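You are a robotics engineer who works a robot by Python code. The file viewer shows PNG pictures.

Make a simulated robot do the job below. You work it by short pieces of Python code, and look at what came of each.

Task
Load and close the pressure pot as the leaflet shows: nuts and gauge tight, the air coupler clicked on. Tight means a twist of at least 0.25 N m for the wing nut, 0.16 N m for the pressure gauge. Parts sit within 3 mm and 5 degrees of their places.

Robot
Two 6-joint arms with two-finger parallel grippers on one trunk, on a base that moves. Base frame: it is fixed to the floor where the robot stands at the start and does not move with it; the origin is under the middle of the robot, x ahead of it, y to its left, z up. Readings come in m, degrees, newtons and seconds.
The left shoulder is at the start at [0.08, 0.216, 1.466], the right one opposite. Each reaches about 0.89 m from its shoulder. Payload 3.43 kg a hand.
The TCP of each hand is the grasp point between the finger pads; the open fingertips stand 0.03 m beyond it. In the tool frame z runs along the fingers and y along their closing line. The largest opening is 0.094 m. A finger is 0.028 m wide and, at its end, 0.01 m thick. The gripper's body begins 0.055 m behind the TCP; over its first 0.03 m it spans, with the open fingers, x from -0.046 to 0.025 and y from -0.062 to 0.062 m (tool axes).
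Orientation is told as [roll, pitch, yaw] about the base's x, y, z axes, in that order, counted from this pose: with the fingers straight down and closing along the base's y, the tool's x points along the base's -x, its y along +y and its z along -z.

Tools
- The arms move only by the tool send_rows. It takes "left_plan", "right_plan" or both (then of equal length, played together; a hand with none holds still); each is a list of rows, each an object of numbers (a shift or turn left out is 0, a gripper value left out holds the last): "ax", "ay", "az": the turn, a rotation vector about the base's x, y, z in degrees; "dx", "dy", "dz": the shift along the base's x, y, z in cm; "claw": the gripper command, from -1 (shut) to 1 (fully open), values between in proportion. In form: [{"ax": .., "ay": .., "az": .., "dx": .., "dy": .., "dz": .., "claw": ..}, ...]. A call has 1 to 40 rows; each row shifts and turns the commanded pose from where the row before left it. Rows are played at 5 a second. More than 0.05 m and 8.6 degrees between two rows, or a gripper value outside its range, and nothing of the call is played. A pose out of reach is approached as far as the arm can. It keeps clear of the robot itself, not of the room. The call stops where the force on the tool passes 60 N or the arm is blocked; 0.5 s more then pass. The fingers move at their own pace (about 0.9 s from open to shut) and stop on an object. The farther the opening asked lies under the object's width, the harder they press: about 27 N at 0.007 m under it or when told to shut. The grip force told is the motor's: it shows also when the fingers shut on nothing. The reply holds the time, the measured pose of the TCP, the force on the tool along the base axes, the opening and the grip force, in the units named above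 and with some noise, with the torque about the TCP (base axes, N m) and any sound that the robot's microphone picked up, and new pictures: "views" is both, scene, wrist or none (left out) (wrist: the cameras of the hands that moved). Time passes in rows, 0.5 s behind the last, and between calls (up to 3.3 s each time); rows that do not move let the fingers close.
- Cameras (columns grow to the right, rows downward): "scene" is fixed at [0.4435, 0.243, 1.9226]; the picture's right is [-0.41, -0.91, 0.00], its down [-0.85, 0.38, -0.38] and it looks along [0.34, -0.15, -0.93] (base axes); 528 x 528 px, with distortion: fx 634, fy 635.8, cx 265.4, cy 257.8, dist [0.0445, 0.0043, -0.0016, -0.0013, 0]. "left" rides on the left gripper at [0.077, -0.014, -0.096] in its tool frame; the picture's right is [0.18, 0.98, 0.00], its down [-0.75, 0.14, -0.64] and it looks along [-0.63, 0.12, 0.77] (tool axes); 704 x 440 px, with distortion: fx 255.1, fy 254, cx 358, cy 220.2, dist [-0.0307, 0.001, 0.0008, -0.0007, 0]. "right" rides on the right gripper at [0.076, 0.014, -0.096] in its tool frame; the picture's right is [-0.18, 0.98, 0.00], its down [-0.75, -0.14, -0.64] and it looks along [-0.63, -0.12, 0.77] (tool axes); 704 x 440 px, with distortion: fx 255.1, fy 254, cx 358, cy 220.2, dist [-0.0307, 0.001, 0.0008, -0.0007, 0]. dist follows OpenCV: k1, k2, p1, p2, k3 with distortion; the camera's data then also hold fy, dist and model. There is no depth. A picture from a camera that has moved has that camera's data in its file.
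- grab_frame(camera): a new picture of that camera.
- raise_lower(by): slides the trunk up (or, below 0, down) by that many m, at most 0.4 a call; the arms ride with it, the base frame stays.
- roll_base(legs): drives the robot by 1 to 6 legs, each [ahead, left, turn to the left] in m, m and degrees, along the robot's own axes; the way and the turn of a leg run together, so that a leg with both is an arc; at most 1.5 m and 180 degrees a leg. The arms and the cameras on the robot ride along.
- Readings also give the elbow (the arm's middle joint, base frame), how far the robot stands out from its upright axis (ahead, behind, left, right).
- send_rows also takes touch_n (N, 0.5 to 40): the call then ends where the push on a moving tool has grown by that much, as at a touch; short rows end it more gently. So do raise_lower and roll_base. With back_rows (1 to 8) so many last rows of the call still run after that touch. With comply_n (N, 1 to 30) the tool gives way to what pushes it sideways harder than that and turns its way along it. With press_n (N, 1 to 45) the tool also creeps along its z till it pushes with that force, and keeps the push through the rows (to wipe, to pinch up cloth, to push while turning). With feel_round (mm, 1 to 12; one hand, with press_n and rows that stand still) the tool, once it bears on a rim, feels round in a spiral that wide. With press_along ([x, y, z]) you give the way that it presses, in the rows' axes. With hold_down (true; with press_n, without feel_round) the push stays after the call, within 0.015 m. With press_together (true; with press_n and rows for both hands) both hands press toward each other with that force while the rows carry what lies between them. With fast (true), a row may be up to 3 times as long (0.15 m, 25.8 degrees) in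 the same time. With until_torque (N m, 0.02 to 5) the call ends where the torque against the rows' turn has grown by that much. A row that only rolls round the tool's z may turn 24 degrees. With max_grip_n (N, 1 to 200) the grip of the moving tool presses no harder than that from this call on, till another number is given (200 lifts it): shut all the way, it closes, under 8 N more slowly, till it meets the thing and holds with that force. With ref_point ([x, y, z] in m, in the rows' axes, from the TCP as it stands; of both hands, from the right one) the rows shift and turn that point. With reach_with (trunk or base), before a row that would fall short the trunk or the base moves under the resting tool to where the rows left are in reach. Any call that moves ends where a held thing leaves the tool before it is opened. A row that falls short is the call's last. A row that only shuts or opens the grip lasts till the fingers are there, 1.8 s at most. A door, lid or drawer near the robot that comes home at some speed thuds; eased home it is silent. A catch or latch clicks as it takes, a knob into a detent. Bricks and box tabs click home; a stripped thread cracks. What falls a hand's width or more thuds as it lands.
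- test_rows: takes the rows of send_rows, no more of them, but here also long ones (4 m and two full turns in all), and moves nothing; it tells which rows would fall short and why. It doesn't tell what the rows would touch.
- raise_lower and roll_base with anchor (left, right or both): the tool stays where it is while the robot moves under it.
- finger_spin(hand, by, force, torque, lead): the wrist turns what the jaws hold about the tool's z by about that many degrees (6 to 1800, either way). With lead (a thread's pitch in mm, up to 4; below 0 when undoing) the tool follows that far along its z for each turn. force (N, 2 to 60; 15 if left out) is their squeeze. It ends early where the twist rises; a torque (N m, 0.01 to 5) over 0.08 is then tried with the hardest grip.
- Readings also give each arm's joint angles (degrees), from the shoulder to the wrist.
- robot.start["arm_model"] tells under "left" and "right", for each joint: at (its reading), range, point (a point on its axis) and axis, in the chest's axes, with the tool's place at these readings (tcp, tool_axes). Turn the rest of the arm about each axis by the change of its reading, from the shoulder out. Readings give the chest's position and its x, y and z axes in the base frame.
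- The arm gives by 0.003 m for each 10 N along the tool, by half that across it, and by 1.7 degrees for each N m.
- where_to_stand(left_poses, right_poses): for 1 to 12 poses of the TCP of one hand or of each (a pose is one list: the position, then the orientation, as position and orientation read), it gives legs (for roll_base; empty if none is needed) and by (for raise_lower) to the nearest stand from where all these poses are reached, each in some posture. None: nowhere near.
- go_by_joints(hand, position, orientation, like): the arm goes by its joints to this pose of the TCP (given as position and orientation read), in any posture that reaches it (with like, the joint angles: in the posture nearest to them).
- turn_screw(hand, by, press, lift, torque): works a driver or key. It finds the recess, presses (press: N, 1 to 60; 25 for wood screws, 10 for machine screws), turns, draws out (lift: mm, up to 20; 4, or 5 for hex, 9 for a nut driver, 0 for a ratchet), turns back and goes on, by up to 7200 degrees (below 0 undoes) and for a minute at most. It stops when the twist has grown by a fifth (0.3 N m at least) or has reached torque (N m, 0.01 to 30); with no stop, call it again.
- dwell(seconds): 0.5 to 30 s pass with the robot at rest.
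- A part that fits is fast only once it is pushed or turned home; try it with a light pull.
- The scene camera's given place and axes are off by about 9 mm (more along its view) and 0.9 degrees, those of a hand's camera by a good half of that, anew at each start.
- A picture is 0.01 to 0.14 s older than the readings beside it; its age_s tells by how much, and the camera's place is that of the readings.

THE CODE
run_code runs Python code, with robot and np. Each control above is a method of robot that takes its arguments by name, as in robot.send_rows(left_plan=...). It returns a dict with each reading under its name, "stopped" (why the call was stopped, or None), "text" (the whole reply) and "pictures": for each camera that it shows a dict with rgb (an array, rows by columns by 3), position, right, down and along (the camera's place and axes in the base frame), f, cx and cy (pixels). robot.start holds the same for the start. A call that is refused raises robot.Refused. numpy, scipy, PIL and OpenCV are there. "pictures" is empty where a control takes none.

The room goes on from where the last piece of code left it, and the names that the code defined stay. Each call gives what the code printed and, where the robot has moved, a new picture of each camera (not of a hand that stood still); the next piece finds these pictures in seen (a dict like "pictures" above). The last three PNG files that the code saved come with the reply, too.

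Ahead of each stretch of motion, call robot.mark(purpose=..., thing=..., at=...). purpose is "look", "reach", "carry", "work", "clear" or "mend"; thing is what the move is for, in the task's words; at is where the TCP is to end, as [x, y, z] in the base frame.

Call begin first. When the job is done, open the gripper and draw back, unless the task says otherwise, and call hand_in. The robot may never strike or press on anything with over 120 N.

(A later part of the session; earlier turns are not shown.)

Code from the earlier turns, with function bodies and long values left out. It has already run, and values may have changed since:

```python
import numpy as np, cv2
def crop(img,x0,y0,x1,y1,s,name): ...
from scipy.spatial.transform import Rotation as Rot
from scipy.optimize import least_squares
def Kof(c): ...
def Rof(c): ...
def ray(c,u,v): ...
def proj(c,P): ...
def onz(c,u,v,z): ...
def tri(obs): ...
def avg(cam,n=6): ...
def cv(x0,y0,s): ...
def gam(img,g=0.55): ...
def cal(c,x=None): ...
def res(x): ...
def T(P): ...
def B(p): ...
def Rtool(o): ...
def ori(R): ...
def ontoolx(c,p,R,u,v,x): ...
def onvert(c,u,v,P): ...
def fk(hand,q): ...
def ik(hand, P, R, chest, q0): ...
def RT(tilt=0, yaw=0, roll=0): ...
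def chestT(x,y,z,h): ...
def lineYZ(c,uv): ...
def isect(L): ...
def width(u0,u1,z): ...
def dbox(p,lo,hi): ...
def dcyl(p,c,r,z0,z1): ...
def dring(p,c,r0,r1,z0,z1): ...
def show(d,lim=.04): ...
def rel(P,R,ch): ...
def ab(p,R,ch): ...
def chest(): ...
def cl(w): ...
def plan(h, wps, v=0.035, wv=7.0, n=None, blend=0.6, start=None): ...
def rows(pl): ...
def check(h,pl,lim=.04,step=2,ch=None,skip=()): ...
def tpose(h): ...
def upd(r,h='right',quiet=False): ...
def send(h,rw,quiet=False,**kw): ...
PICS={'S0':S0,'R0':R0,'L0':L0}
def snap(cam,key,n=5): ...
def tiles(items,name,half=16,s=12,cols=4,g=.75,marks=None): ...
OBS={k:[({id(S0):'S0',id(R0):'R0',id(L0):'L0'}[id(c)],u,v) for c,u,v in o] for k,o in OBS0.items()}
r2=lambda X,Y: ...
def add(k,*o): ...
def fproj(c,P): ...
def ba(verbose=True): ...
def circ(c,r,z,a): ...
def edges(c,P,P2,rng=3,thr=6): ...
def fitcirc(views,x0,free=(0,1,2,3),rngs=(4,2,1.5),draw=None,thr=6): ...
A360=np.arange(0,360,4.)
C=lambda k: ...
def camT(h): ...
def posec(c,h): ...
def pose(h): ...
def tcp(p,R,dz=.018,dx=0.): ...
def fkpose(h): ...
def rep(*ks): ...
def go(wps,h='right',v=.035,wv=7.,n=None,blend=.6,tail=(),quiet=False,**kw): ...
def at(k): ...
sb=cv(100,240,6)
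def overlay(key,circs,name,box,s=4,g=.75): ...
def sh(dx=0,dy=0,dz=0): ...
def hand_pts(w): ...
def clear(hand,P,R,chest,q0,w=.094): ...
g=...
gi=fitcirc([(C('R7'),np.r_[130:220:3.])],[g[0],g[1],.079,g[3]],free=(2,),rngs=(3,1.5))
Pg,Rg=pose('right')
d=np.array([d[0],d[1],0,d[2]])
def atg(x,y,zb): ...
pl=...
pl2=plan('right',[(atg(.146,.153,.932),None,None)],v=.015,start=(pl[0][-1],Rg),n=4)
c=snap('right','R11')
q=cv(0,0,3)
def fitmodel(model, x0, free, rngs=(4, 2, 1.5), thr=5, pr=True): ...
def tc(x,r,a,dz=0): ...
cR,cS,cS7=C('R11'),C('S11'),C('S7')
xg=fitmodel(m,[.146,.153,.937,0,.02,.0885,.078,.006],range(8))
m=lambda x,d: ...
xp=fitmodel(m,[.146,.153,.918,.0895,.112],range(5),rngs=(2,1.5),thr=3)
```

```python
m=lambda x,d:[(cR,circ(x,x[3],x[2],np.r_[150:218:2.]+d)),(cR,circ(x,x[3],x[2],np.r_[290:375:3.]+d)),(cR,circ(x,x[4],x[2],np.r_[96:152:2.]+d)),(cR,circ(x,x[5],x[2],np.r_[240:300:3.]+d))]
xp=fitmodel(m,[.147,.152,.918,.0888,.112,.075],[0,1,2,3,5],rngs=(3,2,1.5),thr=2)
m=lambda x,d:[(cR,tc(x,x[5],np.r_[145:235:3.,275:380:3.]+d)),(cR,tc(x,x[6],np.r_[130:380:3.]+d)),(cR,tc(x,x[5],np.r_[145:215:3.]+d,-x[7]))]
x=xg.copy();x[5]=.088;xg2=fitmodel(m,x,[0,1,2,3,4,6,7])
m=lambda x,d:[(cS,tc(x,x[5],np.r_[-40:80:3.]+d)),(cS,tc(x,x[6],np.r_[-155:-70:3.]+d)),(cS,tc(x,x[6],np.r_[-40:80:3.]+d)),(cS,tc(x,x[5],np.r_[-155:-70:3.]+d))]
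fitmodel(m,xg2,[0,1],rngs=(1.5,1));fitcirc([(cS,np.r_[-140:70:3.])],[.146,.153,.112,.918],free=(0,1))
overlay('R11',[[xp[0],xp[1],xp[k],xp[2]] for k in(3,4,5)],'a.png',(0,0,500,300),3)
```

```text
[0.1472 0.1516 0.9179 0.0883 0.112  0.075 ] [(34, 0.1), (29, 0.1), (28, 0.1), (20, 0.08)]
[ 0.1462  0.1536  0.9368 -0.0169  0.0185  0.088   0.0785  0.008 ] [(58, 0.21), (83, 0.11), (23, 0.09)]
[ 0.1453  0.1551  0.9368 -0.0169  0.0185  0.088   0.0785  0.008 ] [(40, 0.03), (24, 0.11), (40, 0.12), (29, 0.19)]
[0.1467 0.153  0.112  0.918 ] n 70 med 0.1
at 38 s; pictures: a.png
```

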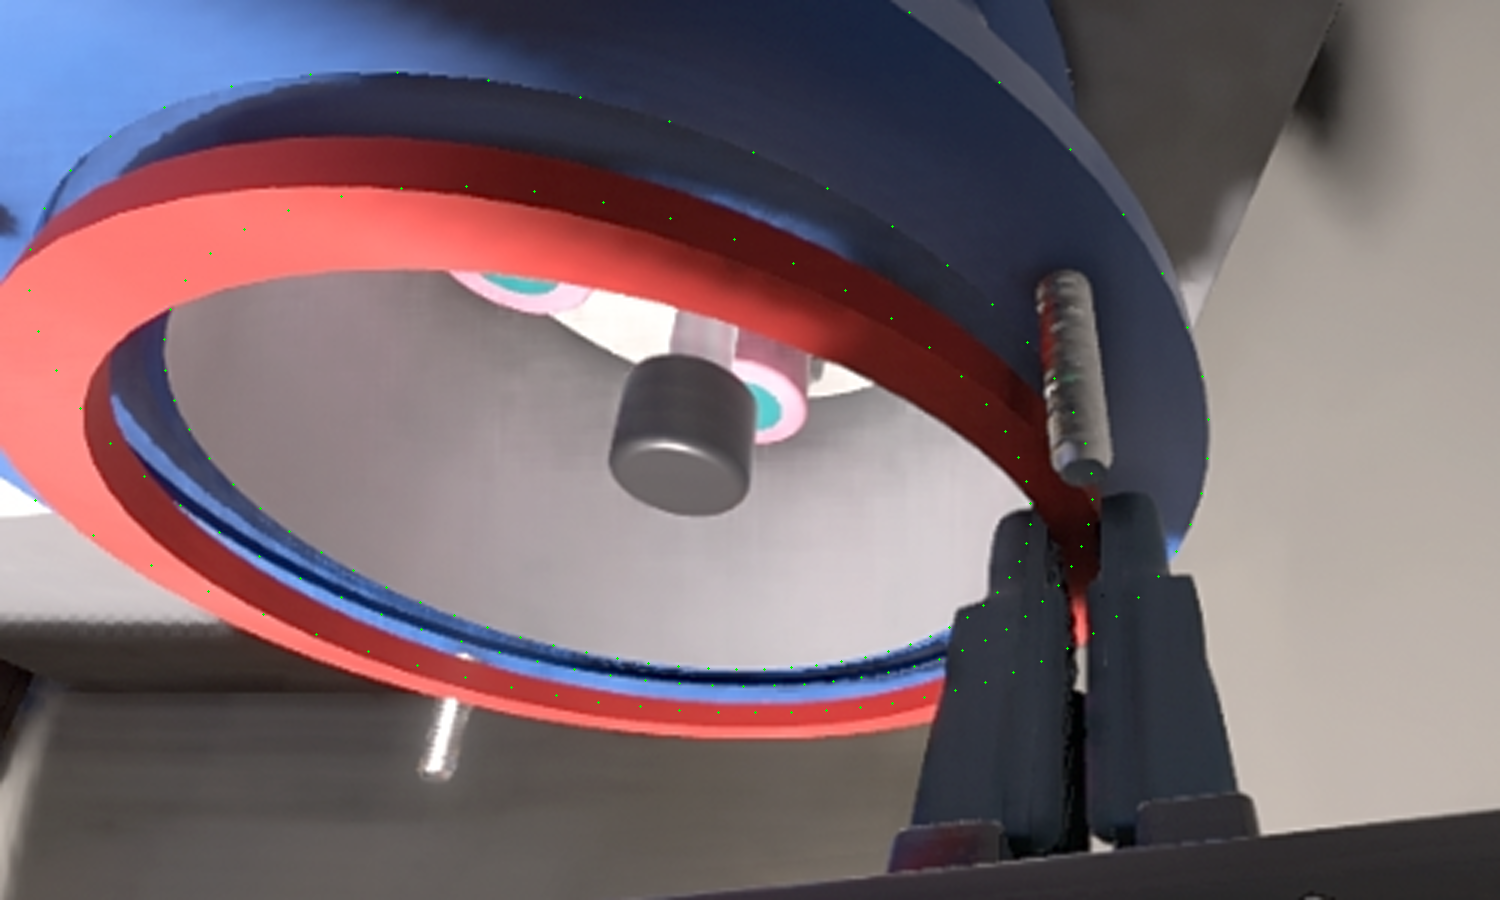

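```python
P,R=pose('right');Cg=B(xg2[:3]);n=sh(-xg2[3],-xg2[4],1);dR=Rot.from_rotvec(np.cross(n,[0,0,1])).as_matrix()
go([(Cg+dR@(P-Cg)+sh(.0012,-.0020,-.008),dR@R,None)],n=3)
snap('right','R12');snap('scene','S12');cR,cS=C('R12'),C('S12')
mp=lambda x,d:[(cR,circ(x,x[3],x[2],np.r_[150:205:2.]+d)),(cR,circ(x,x[4],x[2],np.r_[100:152:2.]+d)),(cR,circ(x,x[5],x[2],np.r_[240:300:3.]+d))]
xp2=fitmodel(mp,xp,[0,1],rngs=(3,2,1.5),thr=2)
mg=lambda x,d:[(cR,tc(x,x[5],np.r_[145:235:3.,275:380:3.]+d)),(cR,tc(x,x[6],np.r_[130:380:3.]+d)),(cR,tc(x,x[5],np.r_[145:215:3.]+d,-x[7]))]
x=xg2.copy();x[:5]=[x[0]+.0012,x[1]-.002,x[2]-.008,0,0];xg3=fitmodel(mg,x,[0,1,2,3,4])
ms=lambda x,d:[(cS,tc(x,x[5],np.r_[-40:80:3.]+d)),(cS,tc(x,x[6],np.r_[-155:-70:3.]+d)),(cS,tc(x,x[6],np.r_[-40:80:3.]+d)),(cS,tc(x,x[5],np.r_[-155:-70:3.]+d))]
fitmodel(ms,xg3,[0,1],rngs=(1.5,1))
overlay('R12',[[xp2[0],xp2[1],xp2[k],xp2[2]] for k in(3,4,5)],'a.png',(0,0,500,300),3)
```

```text
t 38.7 stop: None [0.1102 0.2282 0.9574] [ -1.3 -27.2  22.6] F [0.6, 0.4, -0.3] M [0.01, 0.01, -0.01] w 0.0077 27.5 {"right joints allow a turn about the tool's z of": [120.0, -220.0]}
[0.1476 0.1527 0.9179 0.0883 0.112  0.075 ] [(26, 0.38), (26, 0.09), (1, 1.31)]
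[ 0.147   0.1527  0.9301  0.0012 -0.0045  0.088   0.0785  0.008 ] [(59, 0.2), (83, 0.12), (24, 0.18)]
[ 0.146   0.1539  0.9301  0.0012 -0.0045  0.088   0.0785  0.008 ] [(40, 0.01), (29, 0.32), (40, 0.11), (28, 0.28)]
at 39 s; pictures: scene, right, a.png
```

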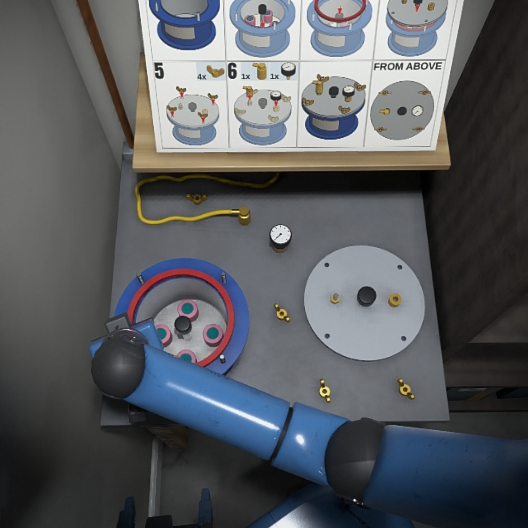

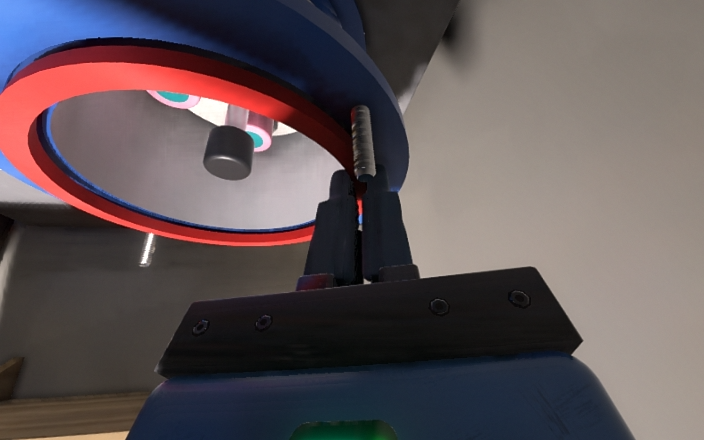

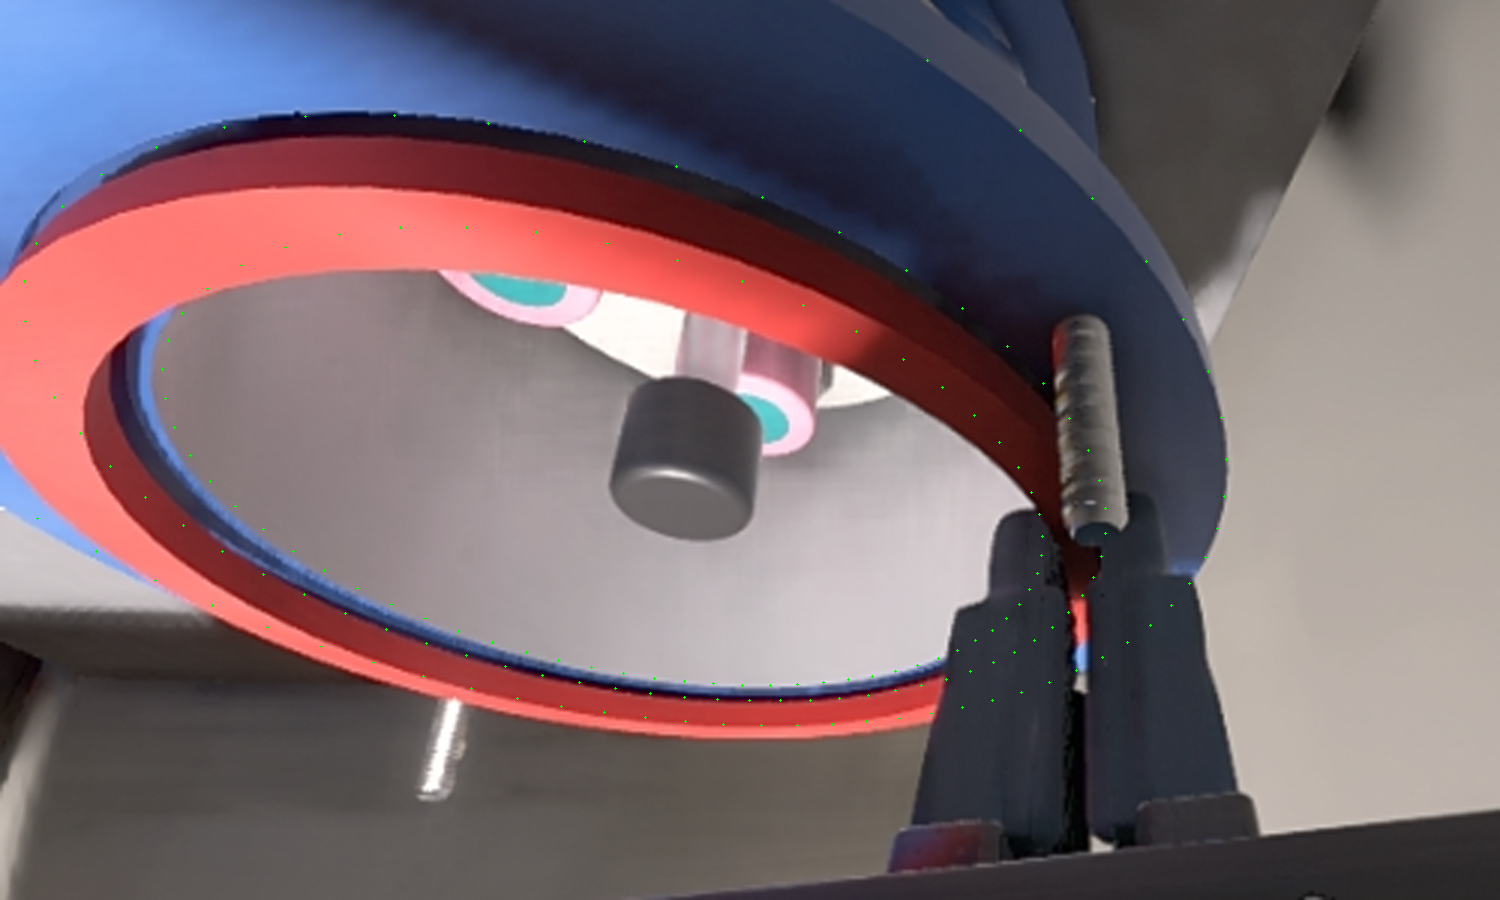

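```python
def potrel(key,xg,x0=None):
    global cR
    cR=C(key)
    mp=lambda x,d:[(cR,tc(x,.0883,np.r_[152:212:2.]+d)),(cR,tc(x,.112,np.r_[100:152:2.]+d)),(cR,tc(x,.075,np.r_[240:350:3.]+d))]
    x=fitmodel(mp,[.147,.152,.918,0,0] if x0 is None else x0,range(5),rngs=(4,3,2,1.5),thr=2)
    y=fitmodel(mg,xg,range(5));dz=y[2]-x[2]
    print('ring rel pot',(np.array([y[0]-x[0]+x[3]*dz,y[1]-x[1]+x[4]*dz,dz])*1000).round(2),(y[3:5]-x[3:5]).round(4))
    return x,y
potrel('R11',xg2);x,y=potrel('R12',xg3,[.1476,.1522,.919,0,-.005])
```

```text
[0.1472 0.1516 0.918  0.002  0.0016] [(30, 0.1), (26, 0.1), (37, 0.1)]
[ 0.1463  0.1536  0.9368 -0.0168  0.0185  0.088   0.0785  0.008 ] [(58, 0.2), (83, 0.11), (23, 0.09)]
ring rel pot [-0.93  2.01 18.81] [-0.0188  0.0169]
[ 0.1462  0.152   0.9195 -0.0041 -0.0116] [(30, 0.21), (26, 0.39), (37, 0.3)]
[ 0.147   0.1527  0.9301  0.0012 -0.0044  0.088   0.0785  0.008 ] [(59, 0.2), (83, 0.19), (24, 0.18)]
ring rel pot [ 0.72  0.62 10.61] [0.0053 0.0072]
at 39 s; pictures: none, as the robot has not moved
```

```python
def row(dx=0,dy=0,dz=0,**k): d=sh(dx,dy,dz)*100;return dict(dx=float(d[0]),dy=float(d[1]),dz=float(d[2]),**k)
r=send('right',[row(-.0001,-.0007,-.001)]+[row(dz=-.0012)]*7,touch_n=2.5)
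snap('right','R13');snap('scene','S13');snap('left','L13');cR,cS=C('R13'),C('S13')
x=xg3.copy();x[2]=.924;xg4=fitmodel(mg,x,range(5));fitmodel(ms,xg4,[0,1],rngs=(1.5,1))
crop(gam(PICS['R13']['rgb'],.75),0,0,520,300,3,'a.png');crop(gam(PICS['L13']['rgb'],.8),255,150,435,280,7,'c.png')
```

```text
t 40.4 stop: stopped in row 6 (right hand): the force on the tool changed by as much as was asked; the commanded pose now lies on the row's line, as far along as the tool got [0.1098 0.2273 0.953 ] [ -1.3 -27.2  22.5] F [0.3, -0.3, 0.5] M [0.05, 0.0, 0.01] w 0.0077 27.2 {"right joints allow a turn about the tool's z of": [120.0, -220.0], 'stopped in row 6 (right hand)': "the force on the tool changed by as much as was asked; the commanded pose now lies on the row's line, as far along as the tool got"}
[ 1.464e-01  1.520e-01  9.257e-01  1.000e-04 -2.800e-03  8.800e-02
  7.850e-02  8.000e-03] [(57, 0.21), (84, 0.11), (24, 0.44)]
[ 1.458e-01  1.530e-01  9.257e-01  1.000e-04 -2.800e-03  8.800e-02
  7.850e-02  8.000e-03] [(40, 0.01), (18, 0.1), (40, 0.09), (25, 0.19)]
at 40 s; pictures: scene, right, a.png, c.png
```

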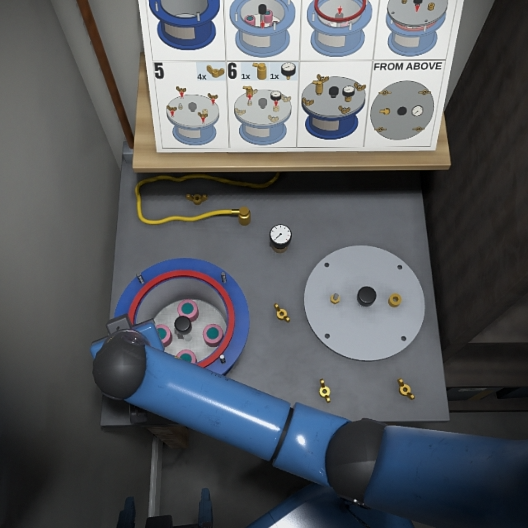

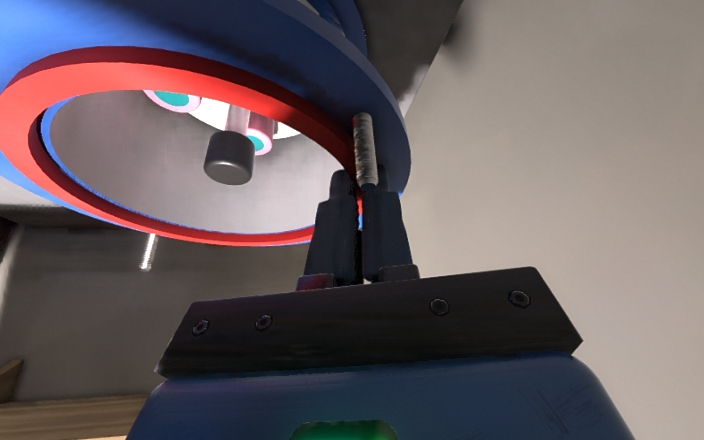

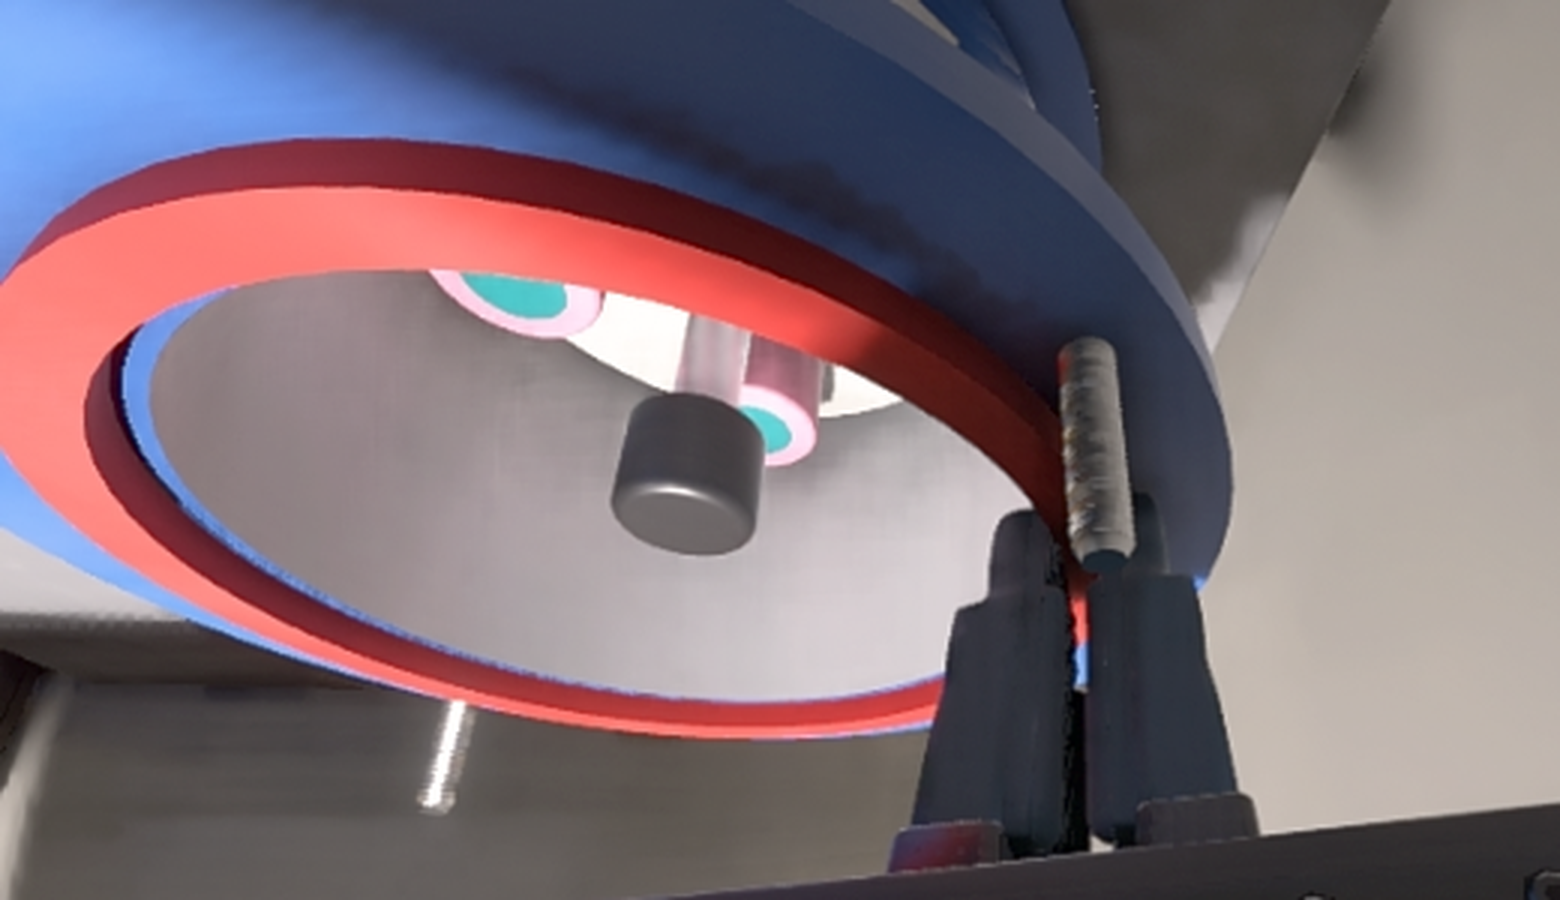

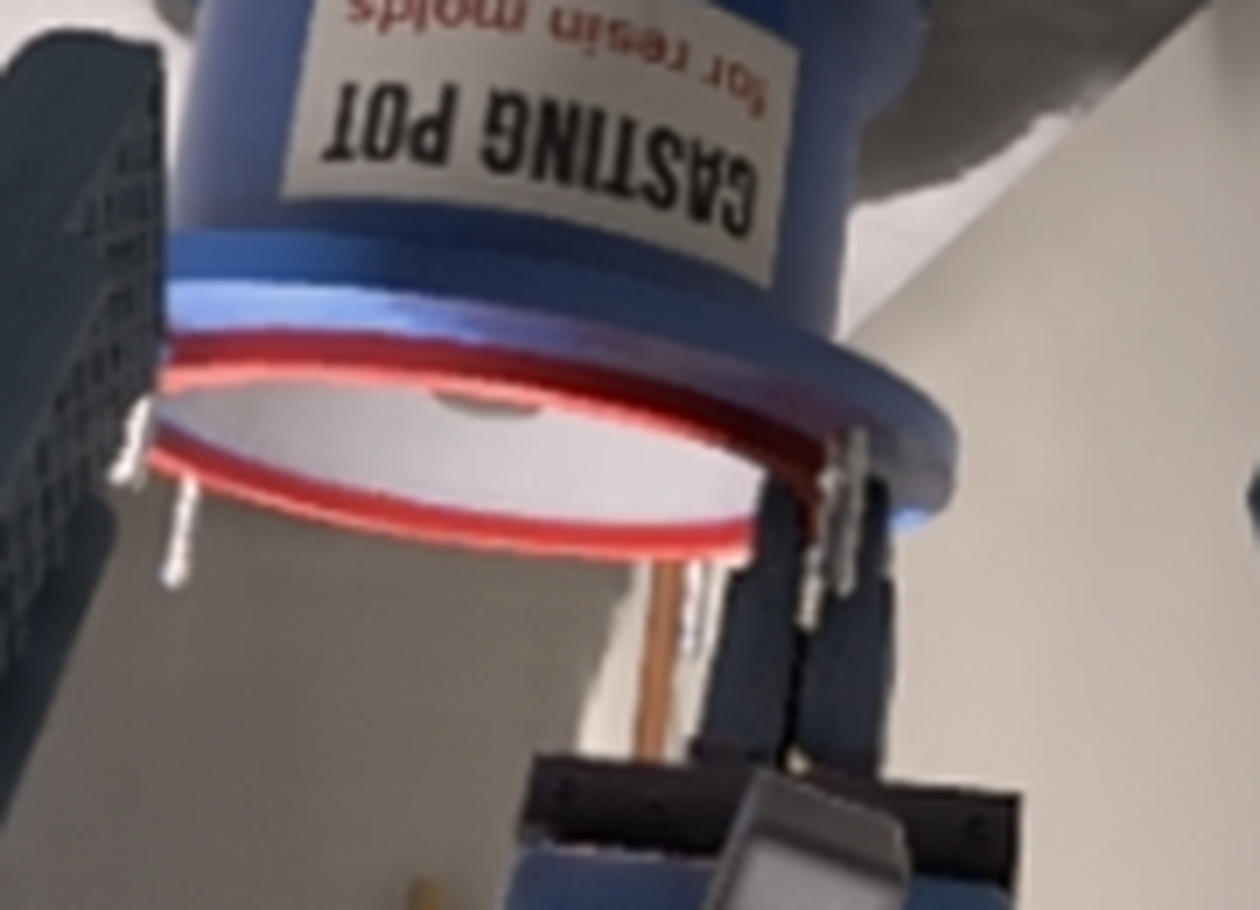

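```python
np.set_printoptions(suppress=True,linewidth=150)
cR=C('R13')
mp=lambda x,d:[(cR,tc(x,.112,np.r_[100:152:2.]+d)),(cR,tc(x,.112,np.r_[272:300:2.]+d)),(cR,tc(x,.0742,np.r_[235:350:3.]+d))]
x=fitmodel(mp,[.147,.152,.919,0,0],range(5),rngs=(3,2,1.5),thr=2)
mp=lambda x,d:[(cR,tc(x,.112,np.r_[100:152:2.]+d)),(cR,tc(x,.112,np.r_[272:300:2.]+d)),(cR,tc(x,x[5],np.r_[235:350:3.]+d))]
x=fitmodel(mp,[.147,.152,.919,0,0,.075],[0,1,2,5],rngs=(3,2,1.5),thr=2)
overlay('R13',[[x[0],x[1],r,x[2]] for r in(.112,.0883,x[5])],'a.png',(0,0,450,280),3)
crop(gam(PICS['S13']['rgb']),120,255,250,385,9,'b.png')
for r,a in((.075,np.r_[-40:80:3.]),(.075,np.r_[100:250:3.]),(.0885,np.r_[-30:90:3.])): fitcirc([(cS7,a)],[.1467,.153,r,.918],free=(2,),rngs=(1.5,1))
fitcirc([(cS7,A360)],[.1467,.153,.075,.918],free=(0,1,2),rngs=(1.5,1));fitcirc([(cS7,np.r_[-50:130:3.,170:250:3.])],[.1467,.153,.112,.918],free=(0,1,2),rngs=(1.5,1))
```

```text
[0.146  0.1517 0.9189 0.0067 0.0077] [(26, 0.2), (13, 0.06), (34, 0.15)]
[0.1466 0.1522 0.9184 0.     0.     0.0775] [(26, 0.1), (14, 0.15), (39, 0.31)]
[0.1467 0.153  0.0753 0.918 ] n 40 med 0.09
[0.1467 0.153  0.0752 0.918 ] n 49 med 0.11
[0.1467 0.153  0.0894 0.918 ] n 40 med 0.09
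[0.1468 0.1531 0.0752 0.918 ] n 89 med 0.08
[0.1465 0.153  0.1122 0.918 ] n 86 med 0.1
at 40 s; pictures: a.png, b.png
```

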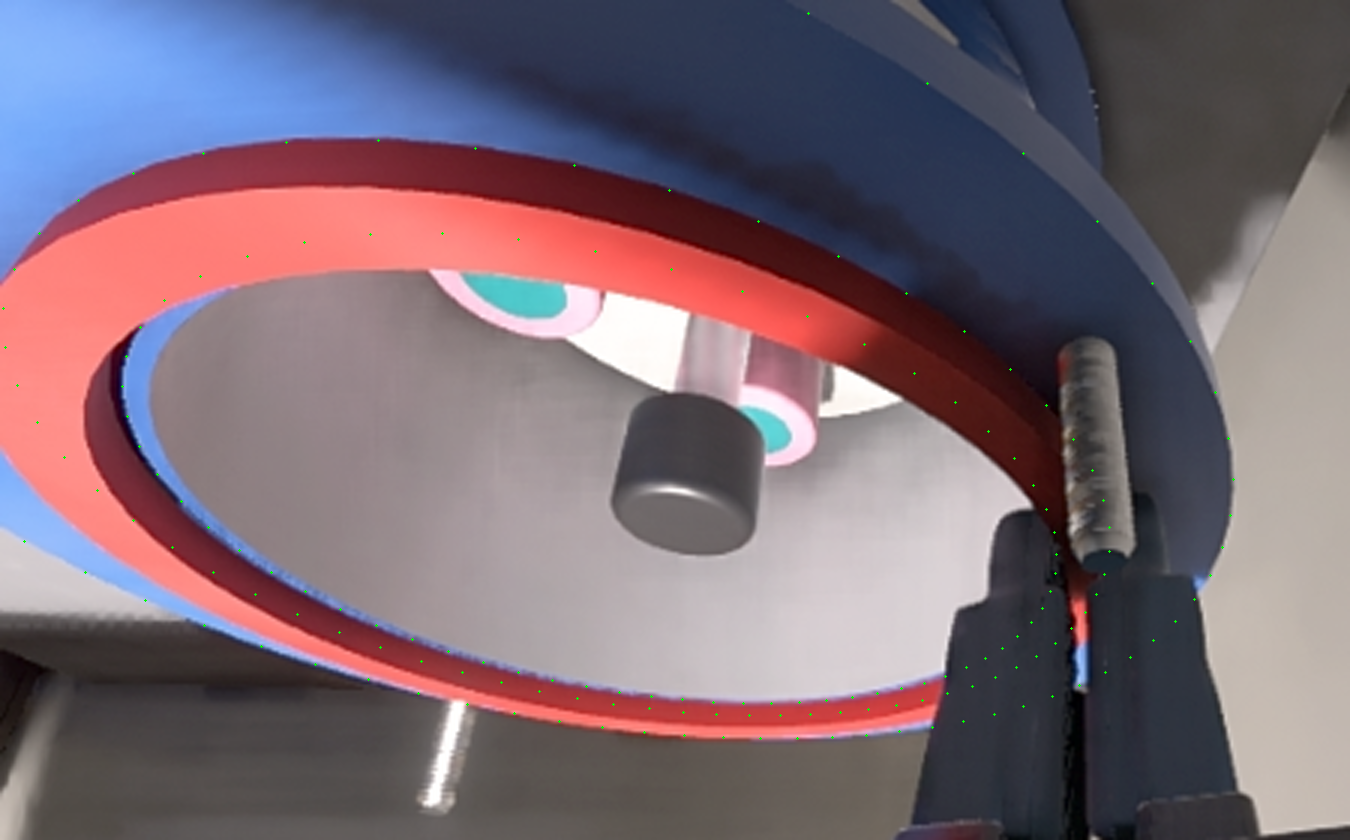

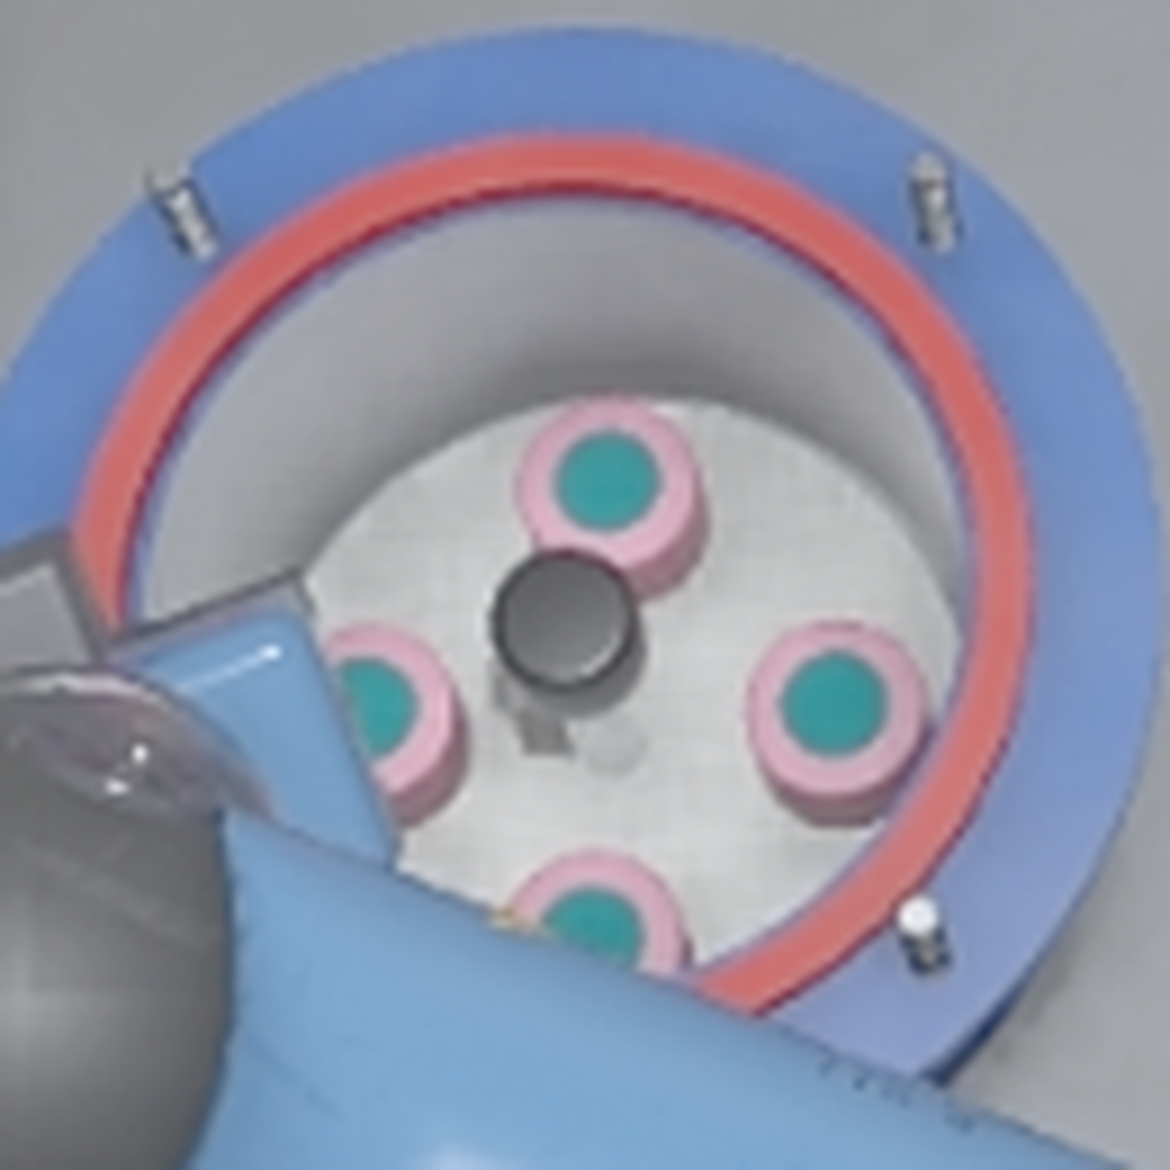

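```python
robot.mark(purpose='clear',thing='gasket',at=B([.12,.2,1.01]).tolist())
r=send('right',[dict(claw=cl(.02))])
snap('right','R14');snap('scene','S14');snap('left','L14');cR,cS=C('R14'),C('S14')
mg2=lambda x,d:[(cR,tc(x,x[5],np.r_[150:235:3.,275:380:3.]+d)),(cR,tc(x,x[6],np.r_[140:380:3.]+d))]
x=xg4.copy();x[2]=.922;xg5=fitmodel(mg2,x,range(5),rngs=(5,3,1.5))
crop(gam(PICS['R14']['rgb'],.75),0,0,520,300,3,'a.png');crop(gam(PICS['L14']['rgb'],.8),255,150,435,280,7,'c.png')
```

```text
t 41.2 stop: None [0.1097 0.2269 0.9531] [ -1.2 -27.3  22.4] F [-1.2, -0.4, 1.0] M [-0.03, 0.02, 0.03] w 0.0193 0.1 {'left_mean force': [0.03, 0.1, -0.28], 'right_mean force': [-0.23, -0.1, 0.6], "right joints allow a turn about the tool's z of": [120.0, -220.0]}
[ 0.1461  0.1521  0.9228 -0.0012 -0.001   0.088   0.0785  0.008 ] [(58, 0.11), (80, 0.09)]
at 41 s; pictures: scene, right, a.png, c.png
```

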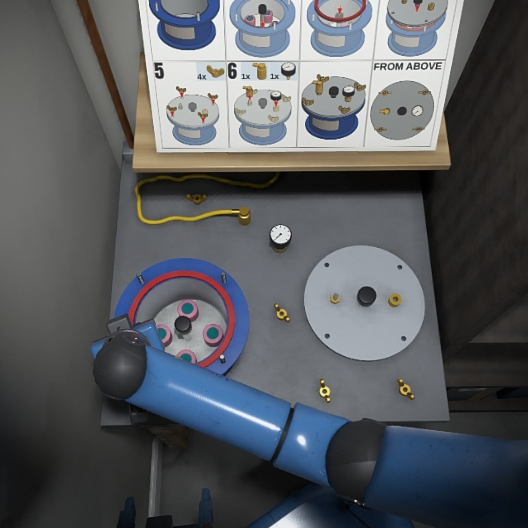

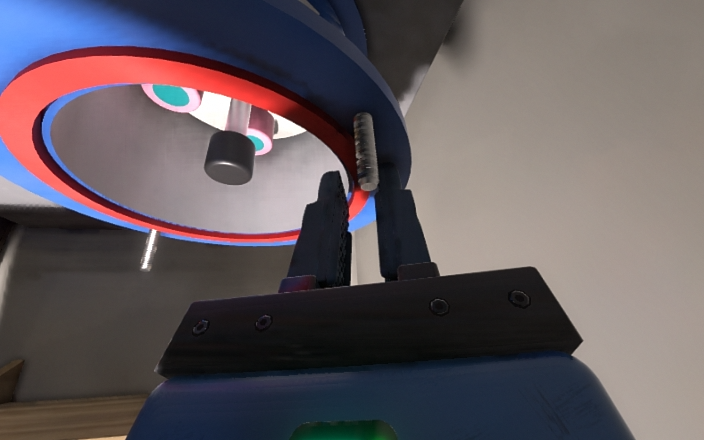

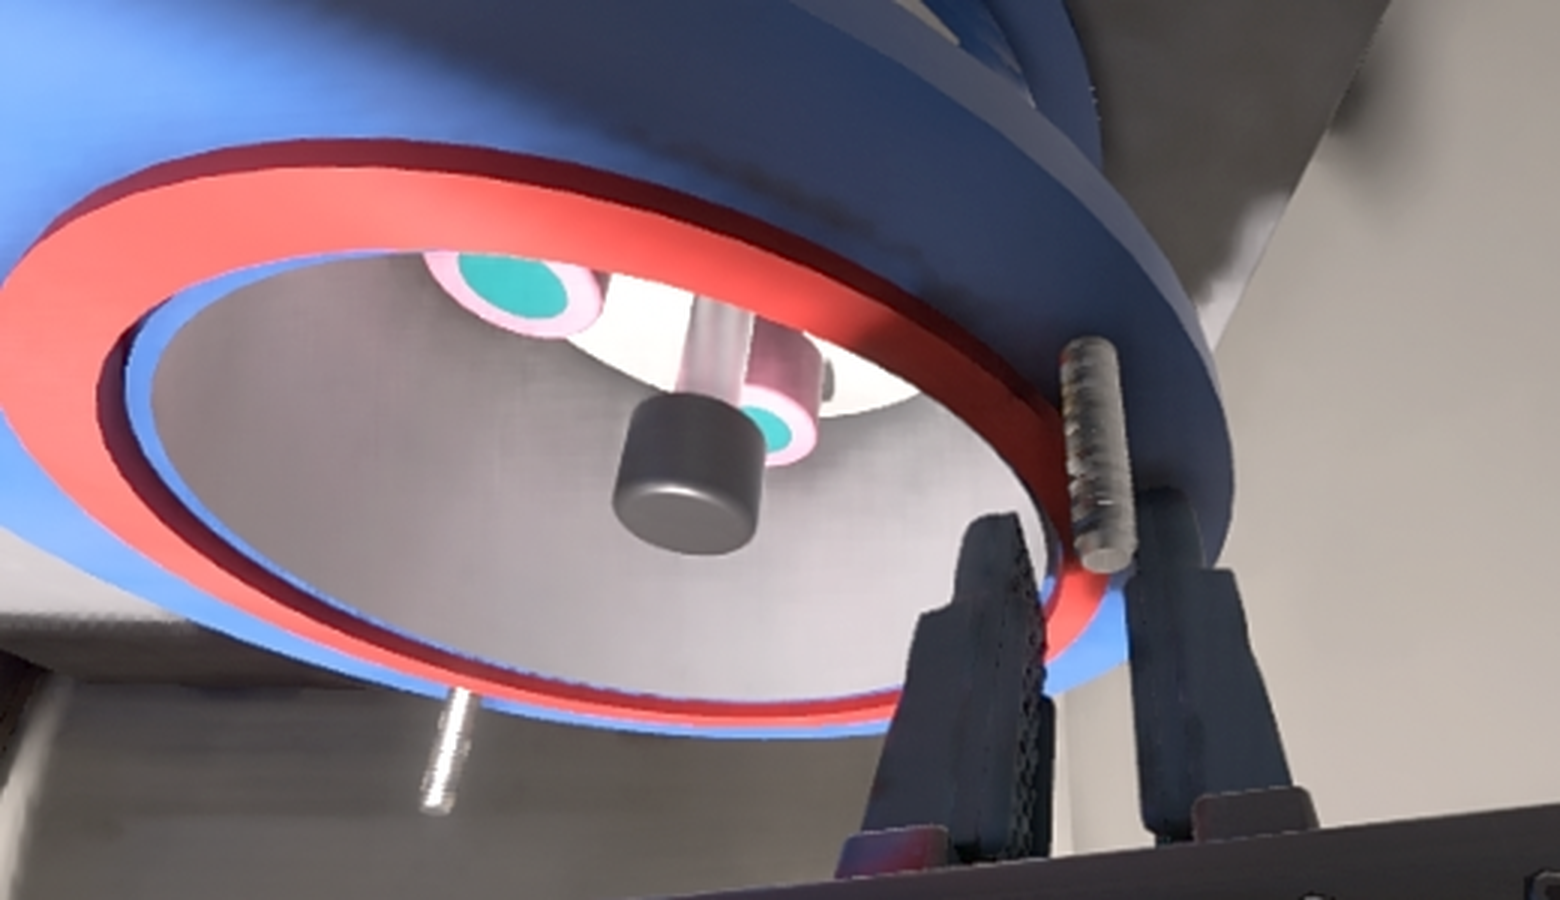

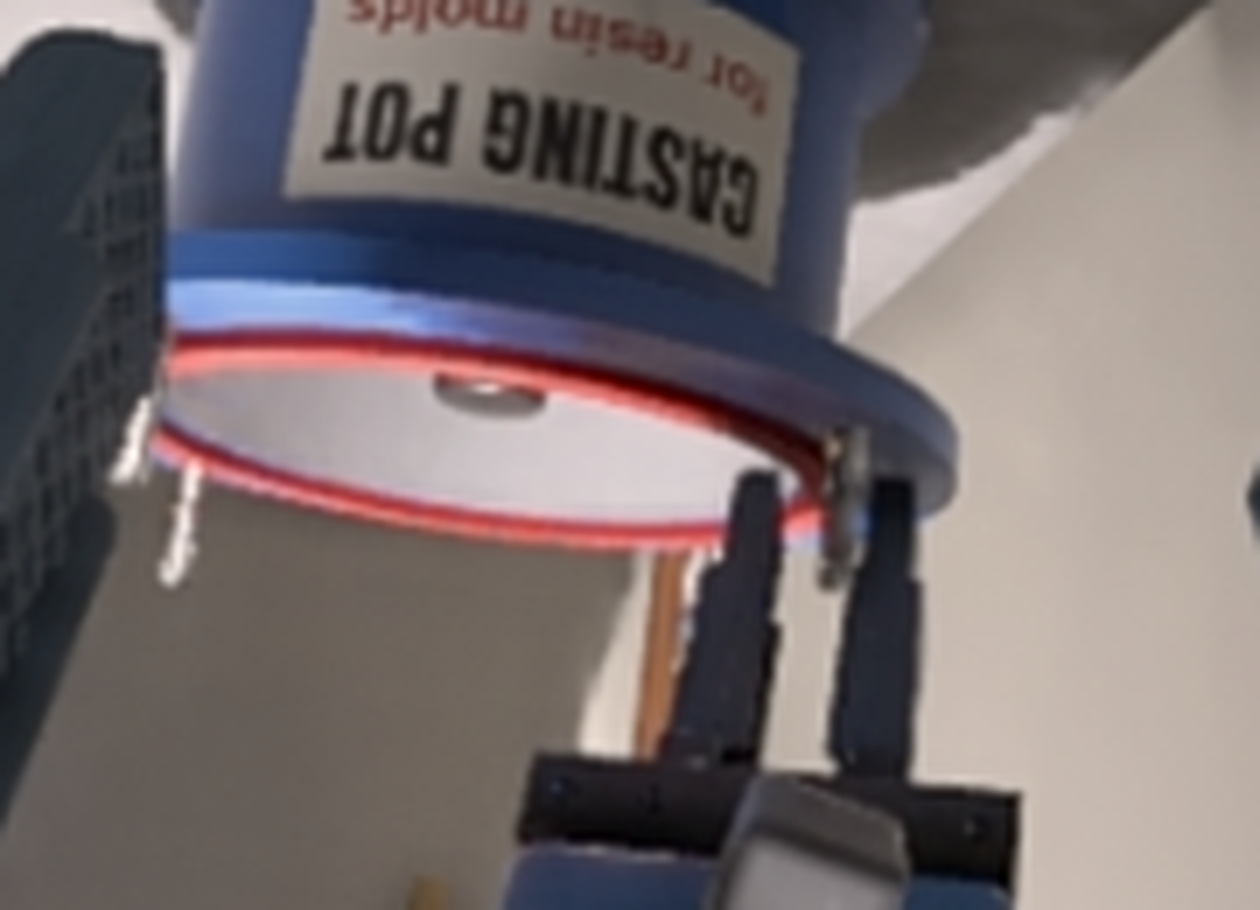

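```python
lid=fitcirc([(C('S14'),np.r_[-90:100:3.]),(C('R0'),np.arange(190,350,4.)),(C('L0'),np.arange(130,330,4.)),(C('L14'),A360)],[.215,-.171,.112,.807])
P,R=pose('right');RL=RT(0,38)
pl=plan('right',[(P+sh(.004,0,.06),R,None),(B([.17,.02,1.01]),RT(8,33),.05),(B([lid[0],lid[1]+.005,.93]),RL,.056),(B([lid[0],lid[1],.885]),RL,None)],blend=.55)
check('right',pl,.03,2)
robot.mark(purpose='reach',thing='lid',at=B([lid[0],lid[1],.846]).tolist())
send('right',rows(pl))
snap('right','R15');snap('scene','S15');snap('left','L15')
overlay('R15',[lid,[lid[0],lid[1],.017,.841]],'a.png',(100,0,620,300),3,g=1.3);crop(gam(PICS['S15']['rgb']),100,240,270,410,6,'b.png')
```

```text
[ 0.2161 -0.1718  0.1122  0.8062] n 237 med 0.2
0 [0.11  0.227 0.953] [-36  23   0  72 -21 -77  48] 0.0 {'pot': 0.005, 'studs': 0.014}
2 [0.112 0.226 0.985] [-36  23   0  78 -20 -82  45] 0.0 {'studs': 0.03}
4 [0.124 0.189 1.012] [-32  20   0  88 -16 -90  37] 0.0 {}
6 [0.141 0.126 1.012] [-24  15   0  96  -9 -96  26] 0.0 {}
8 [0.159 0.062 1.011] [ -15   12    0  102   -4 -102   15] 0.0 {}
10 [ 0.175 -0.     1.001] [  -6    9    0  104   -1 -106    5] 0.0 {}
12 [ 0.19  -0.059  0.976] [   2    7    0  103    0 -105   -5] 0.0 {}
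14 [ 0.204 -0.119  0.951] [  11    5    0  100    0 -103  -15] 0.0 {}
16 [ 0.215 -0.166  0.916] [ 17   5   0  94   0 -99 -23] 0.0 {}
18 [ 0.216 -0.172  0.885] [ 18   5   0  88   0 -94 -24] 0.0 {'lid': 0.014}
t 45.3 stop: None [ 0.2173 -0.1711  0.8845] [ 0.   0.1 38.2] F [-1.0, -0.5, -0.4] M [0.01, -0.03, -0.01] w 0.0555 0.1 {"right joints allow a turn about the tool's z of": [190.0, -140.0]}
at 45 s; pictures: scene, right, a.png, b.png
```

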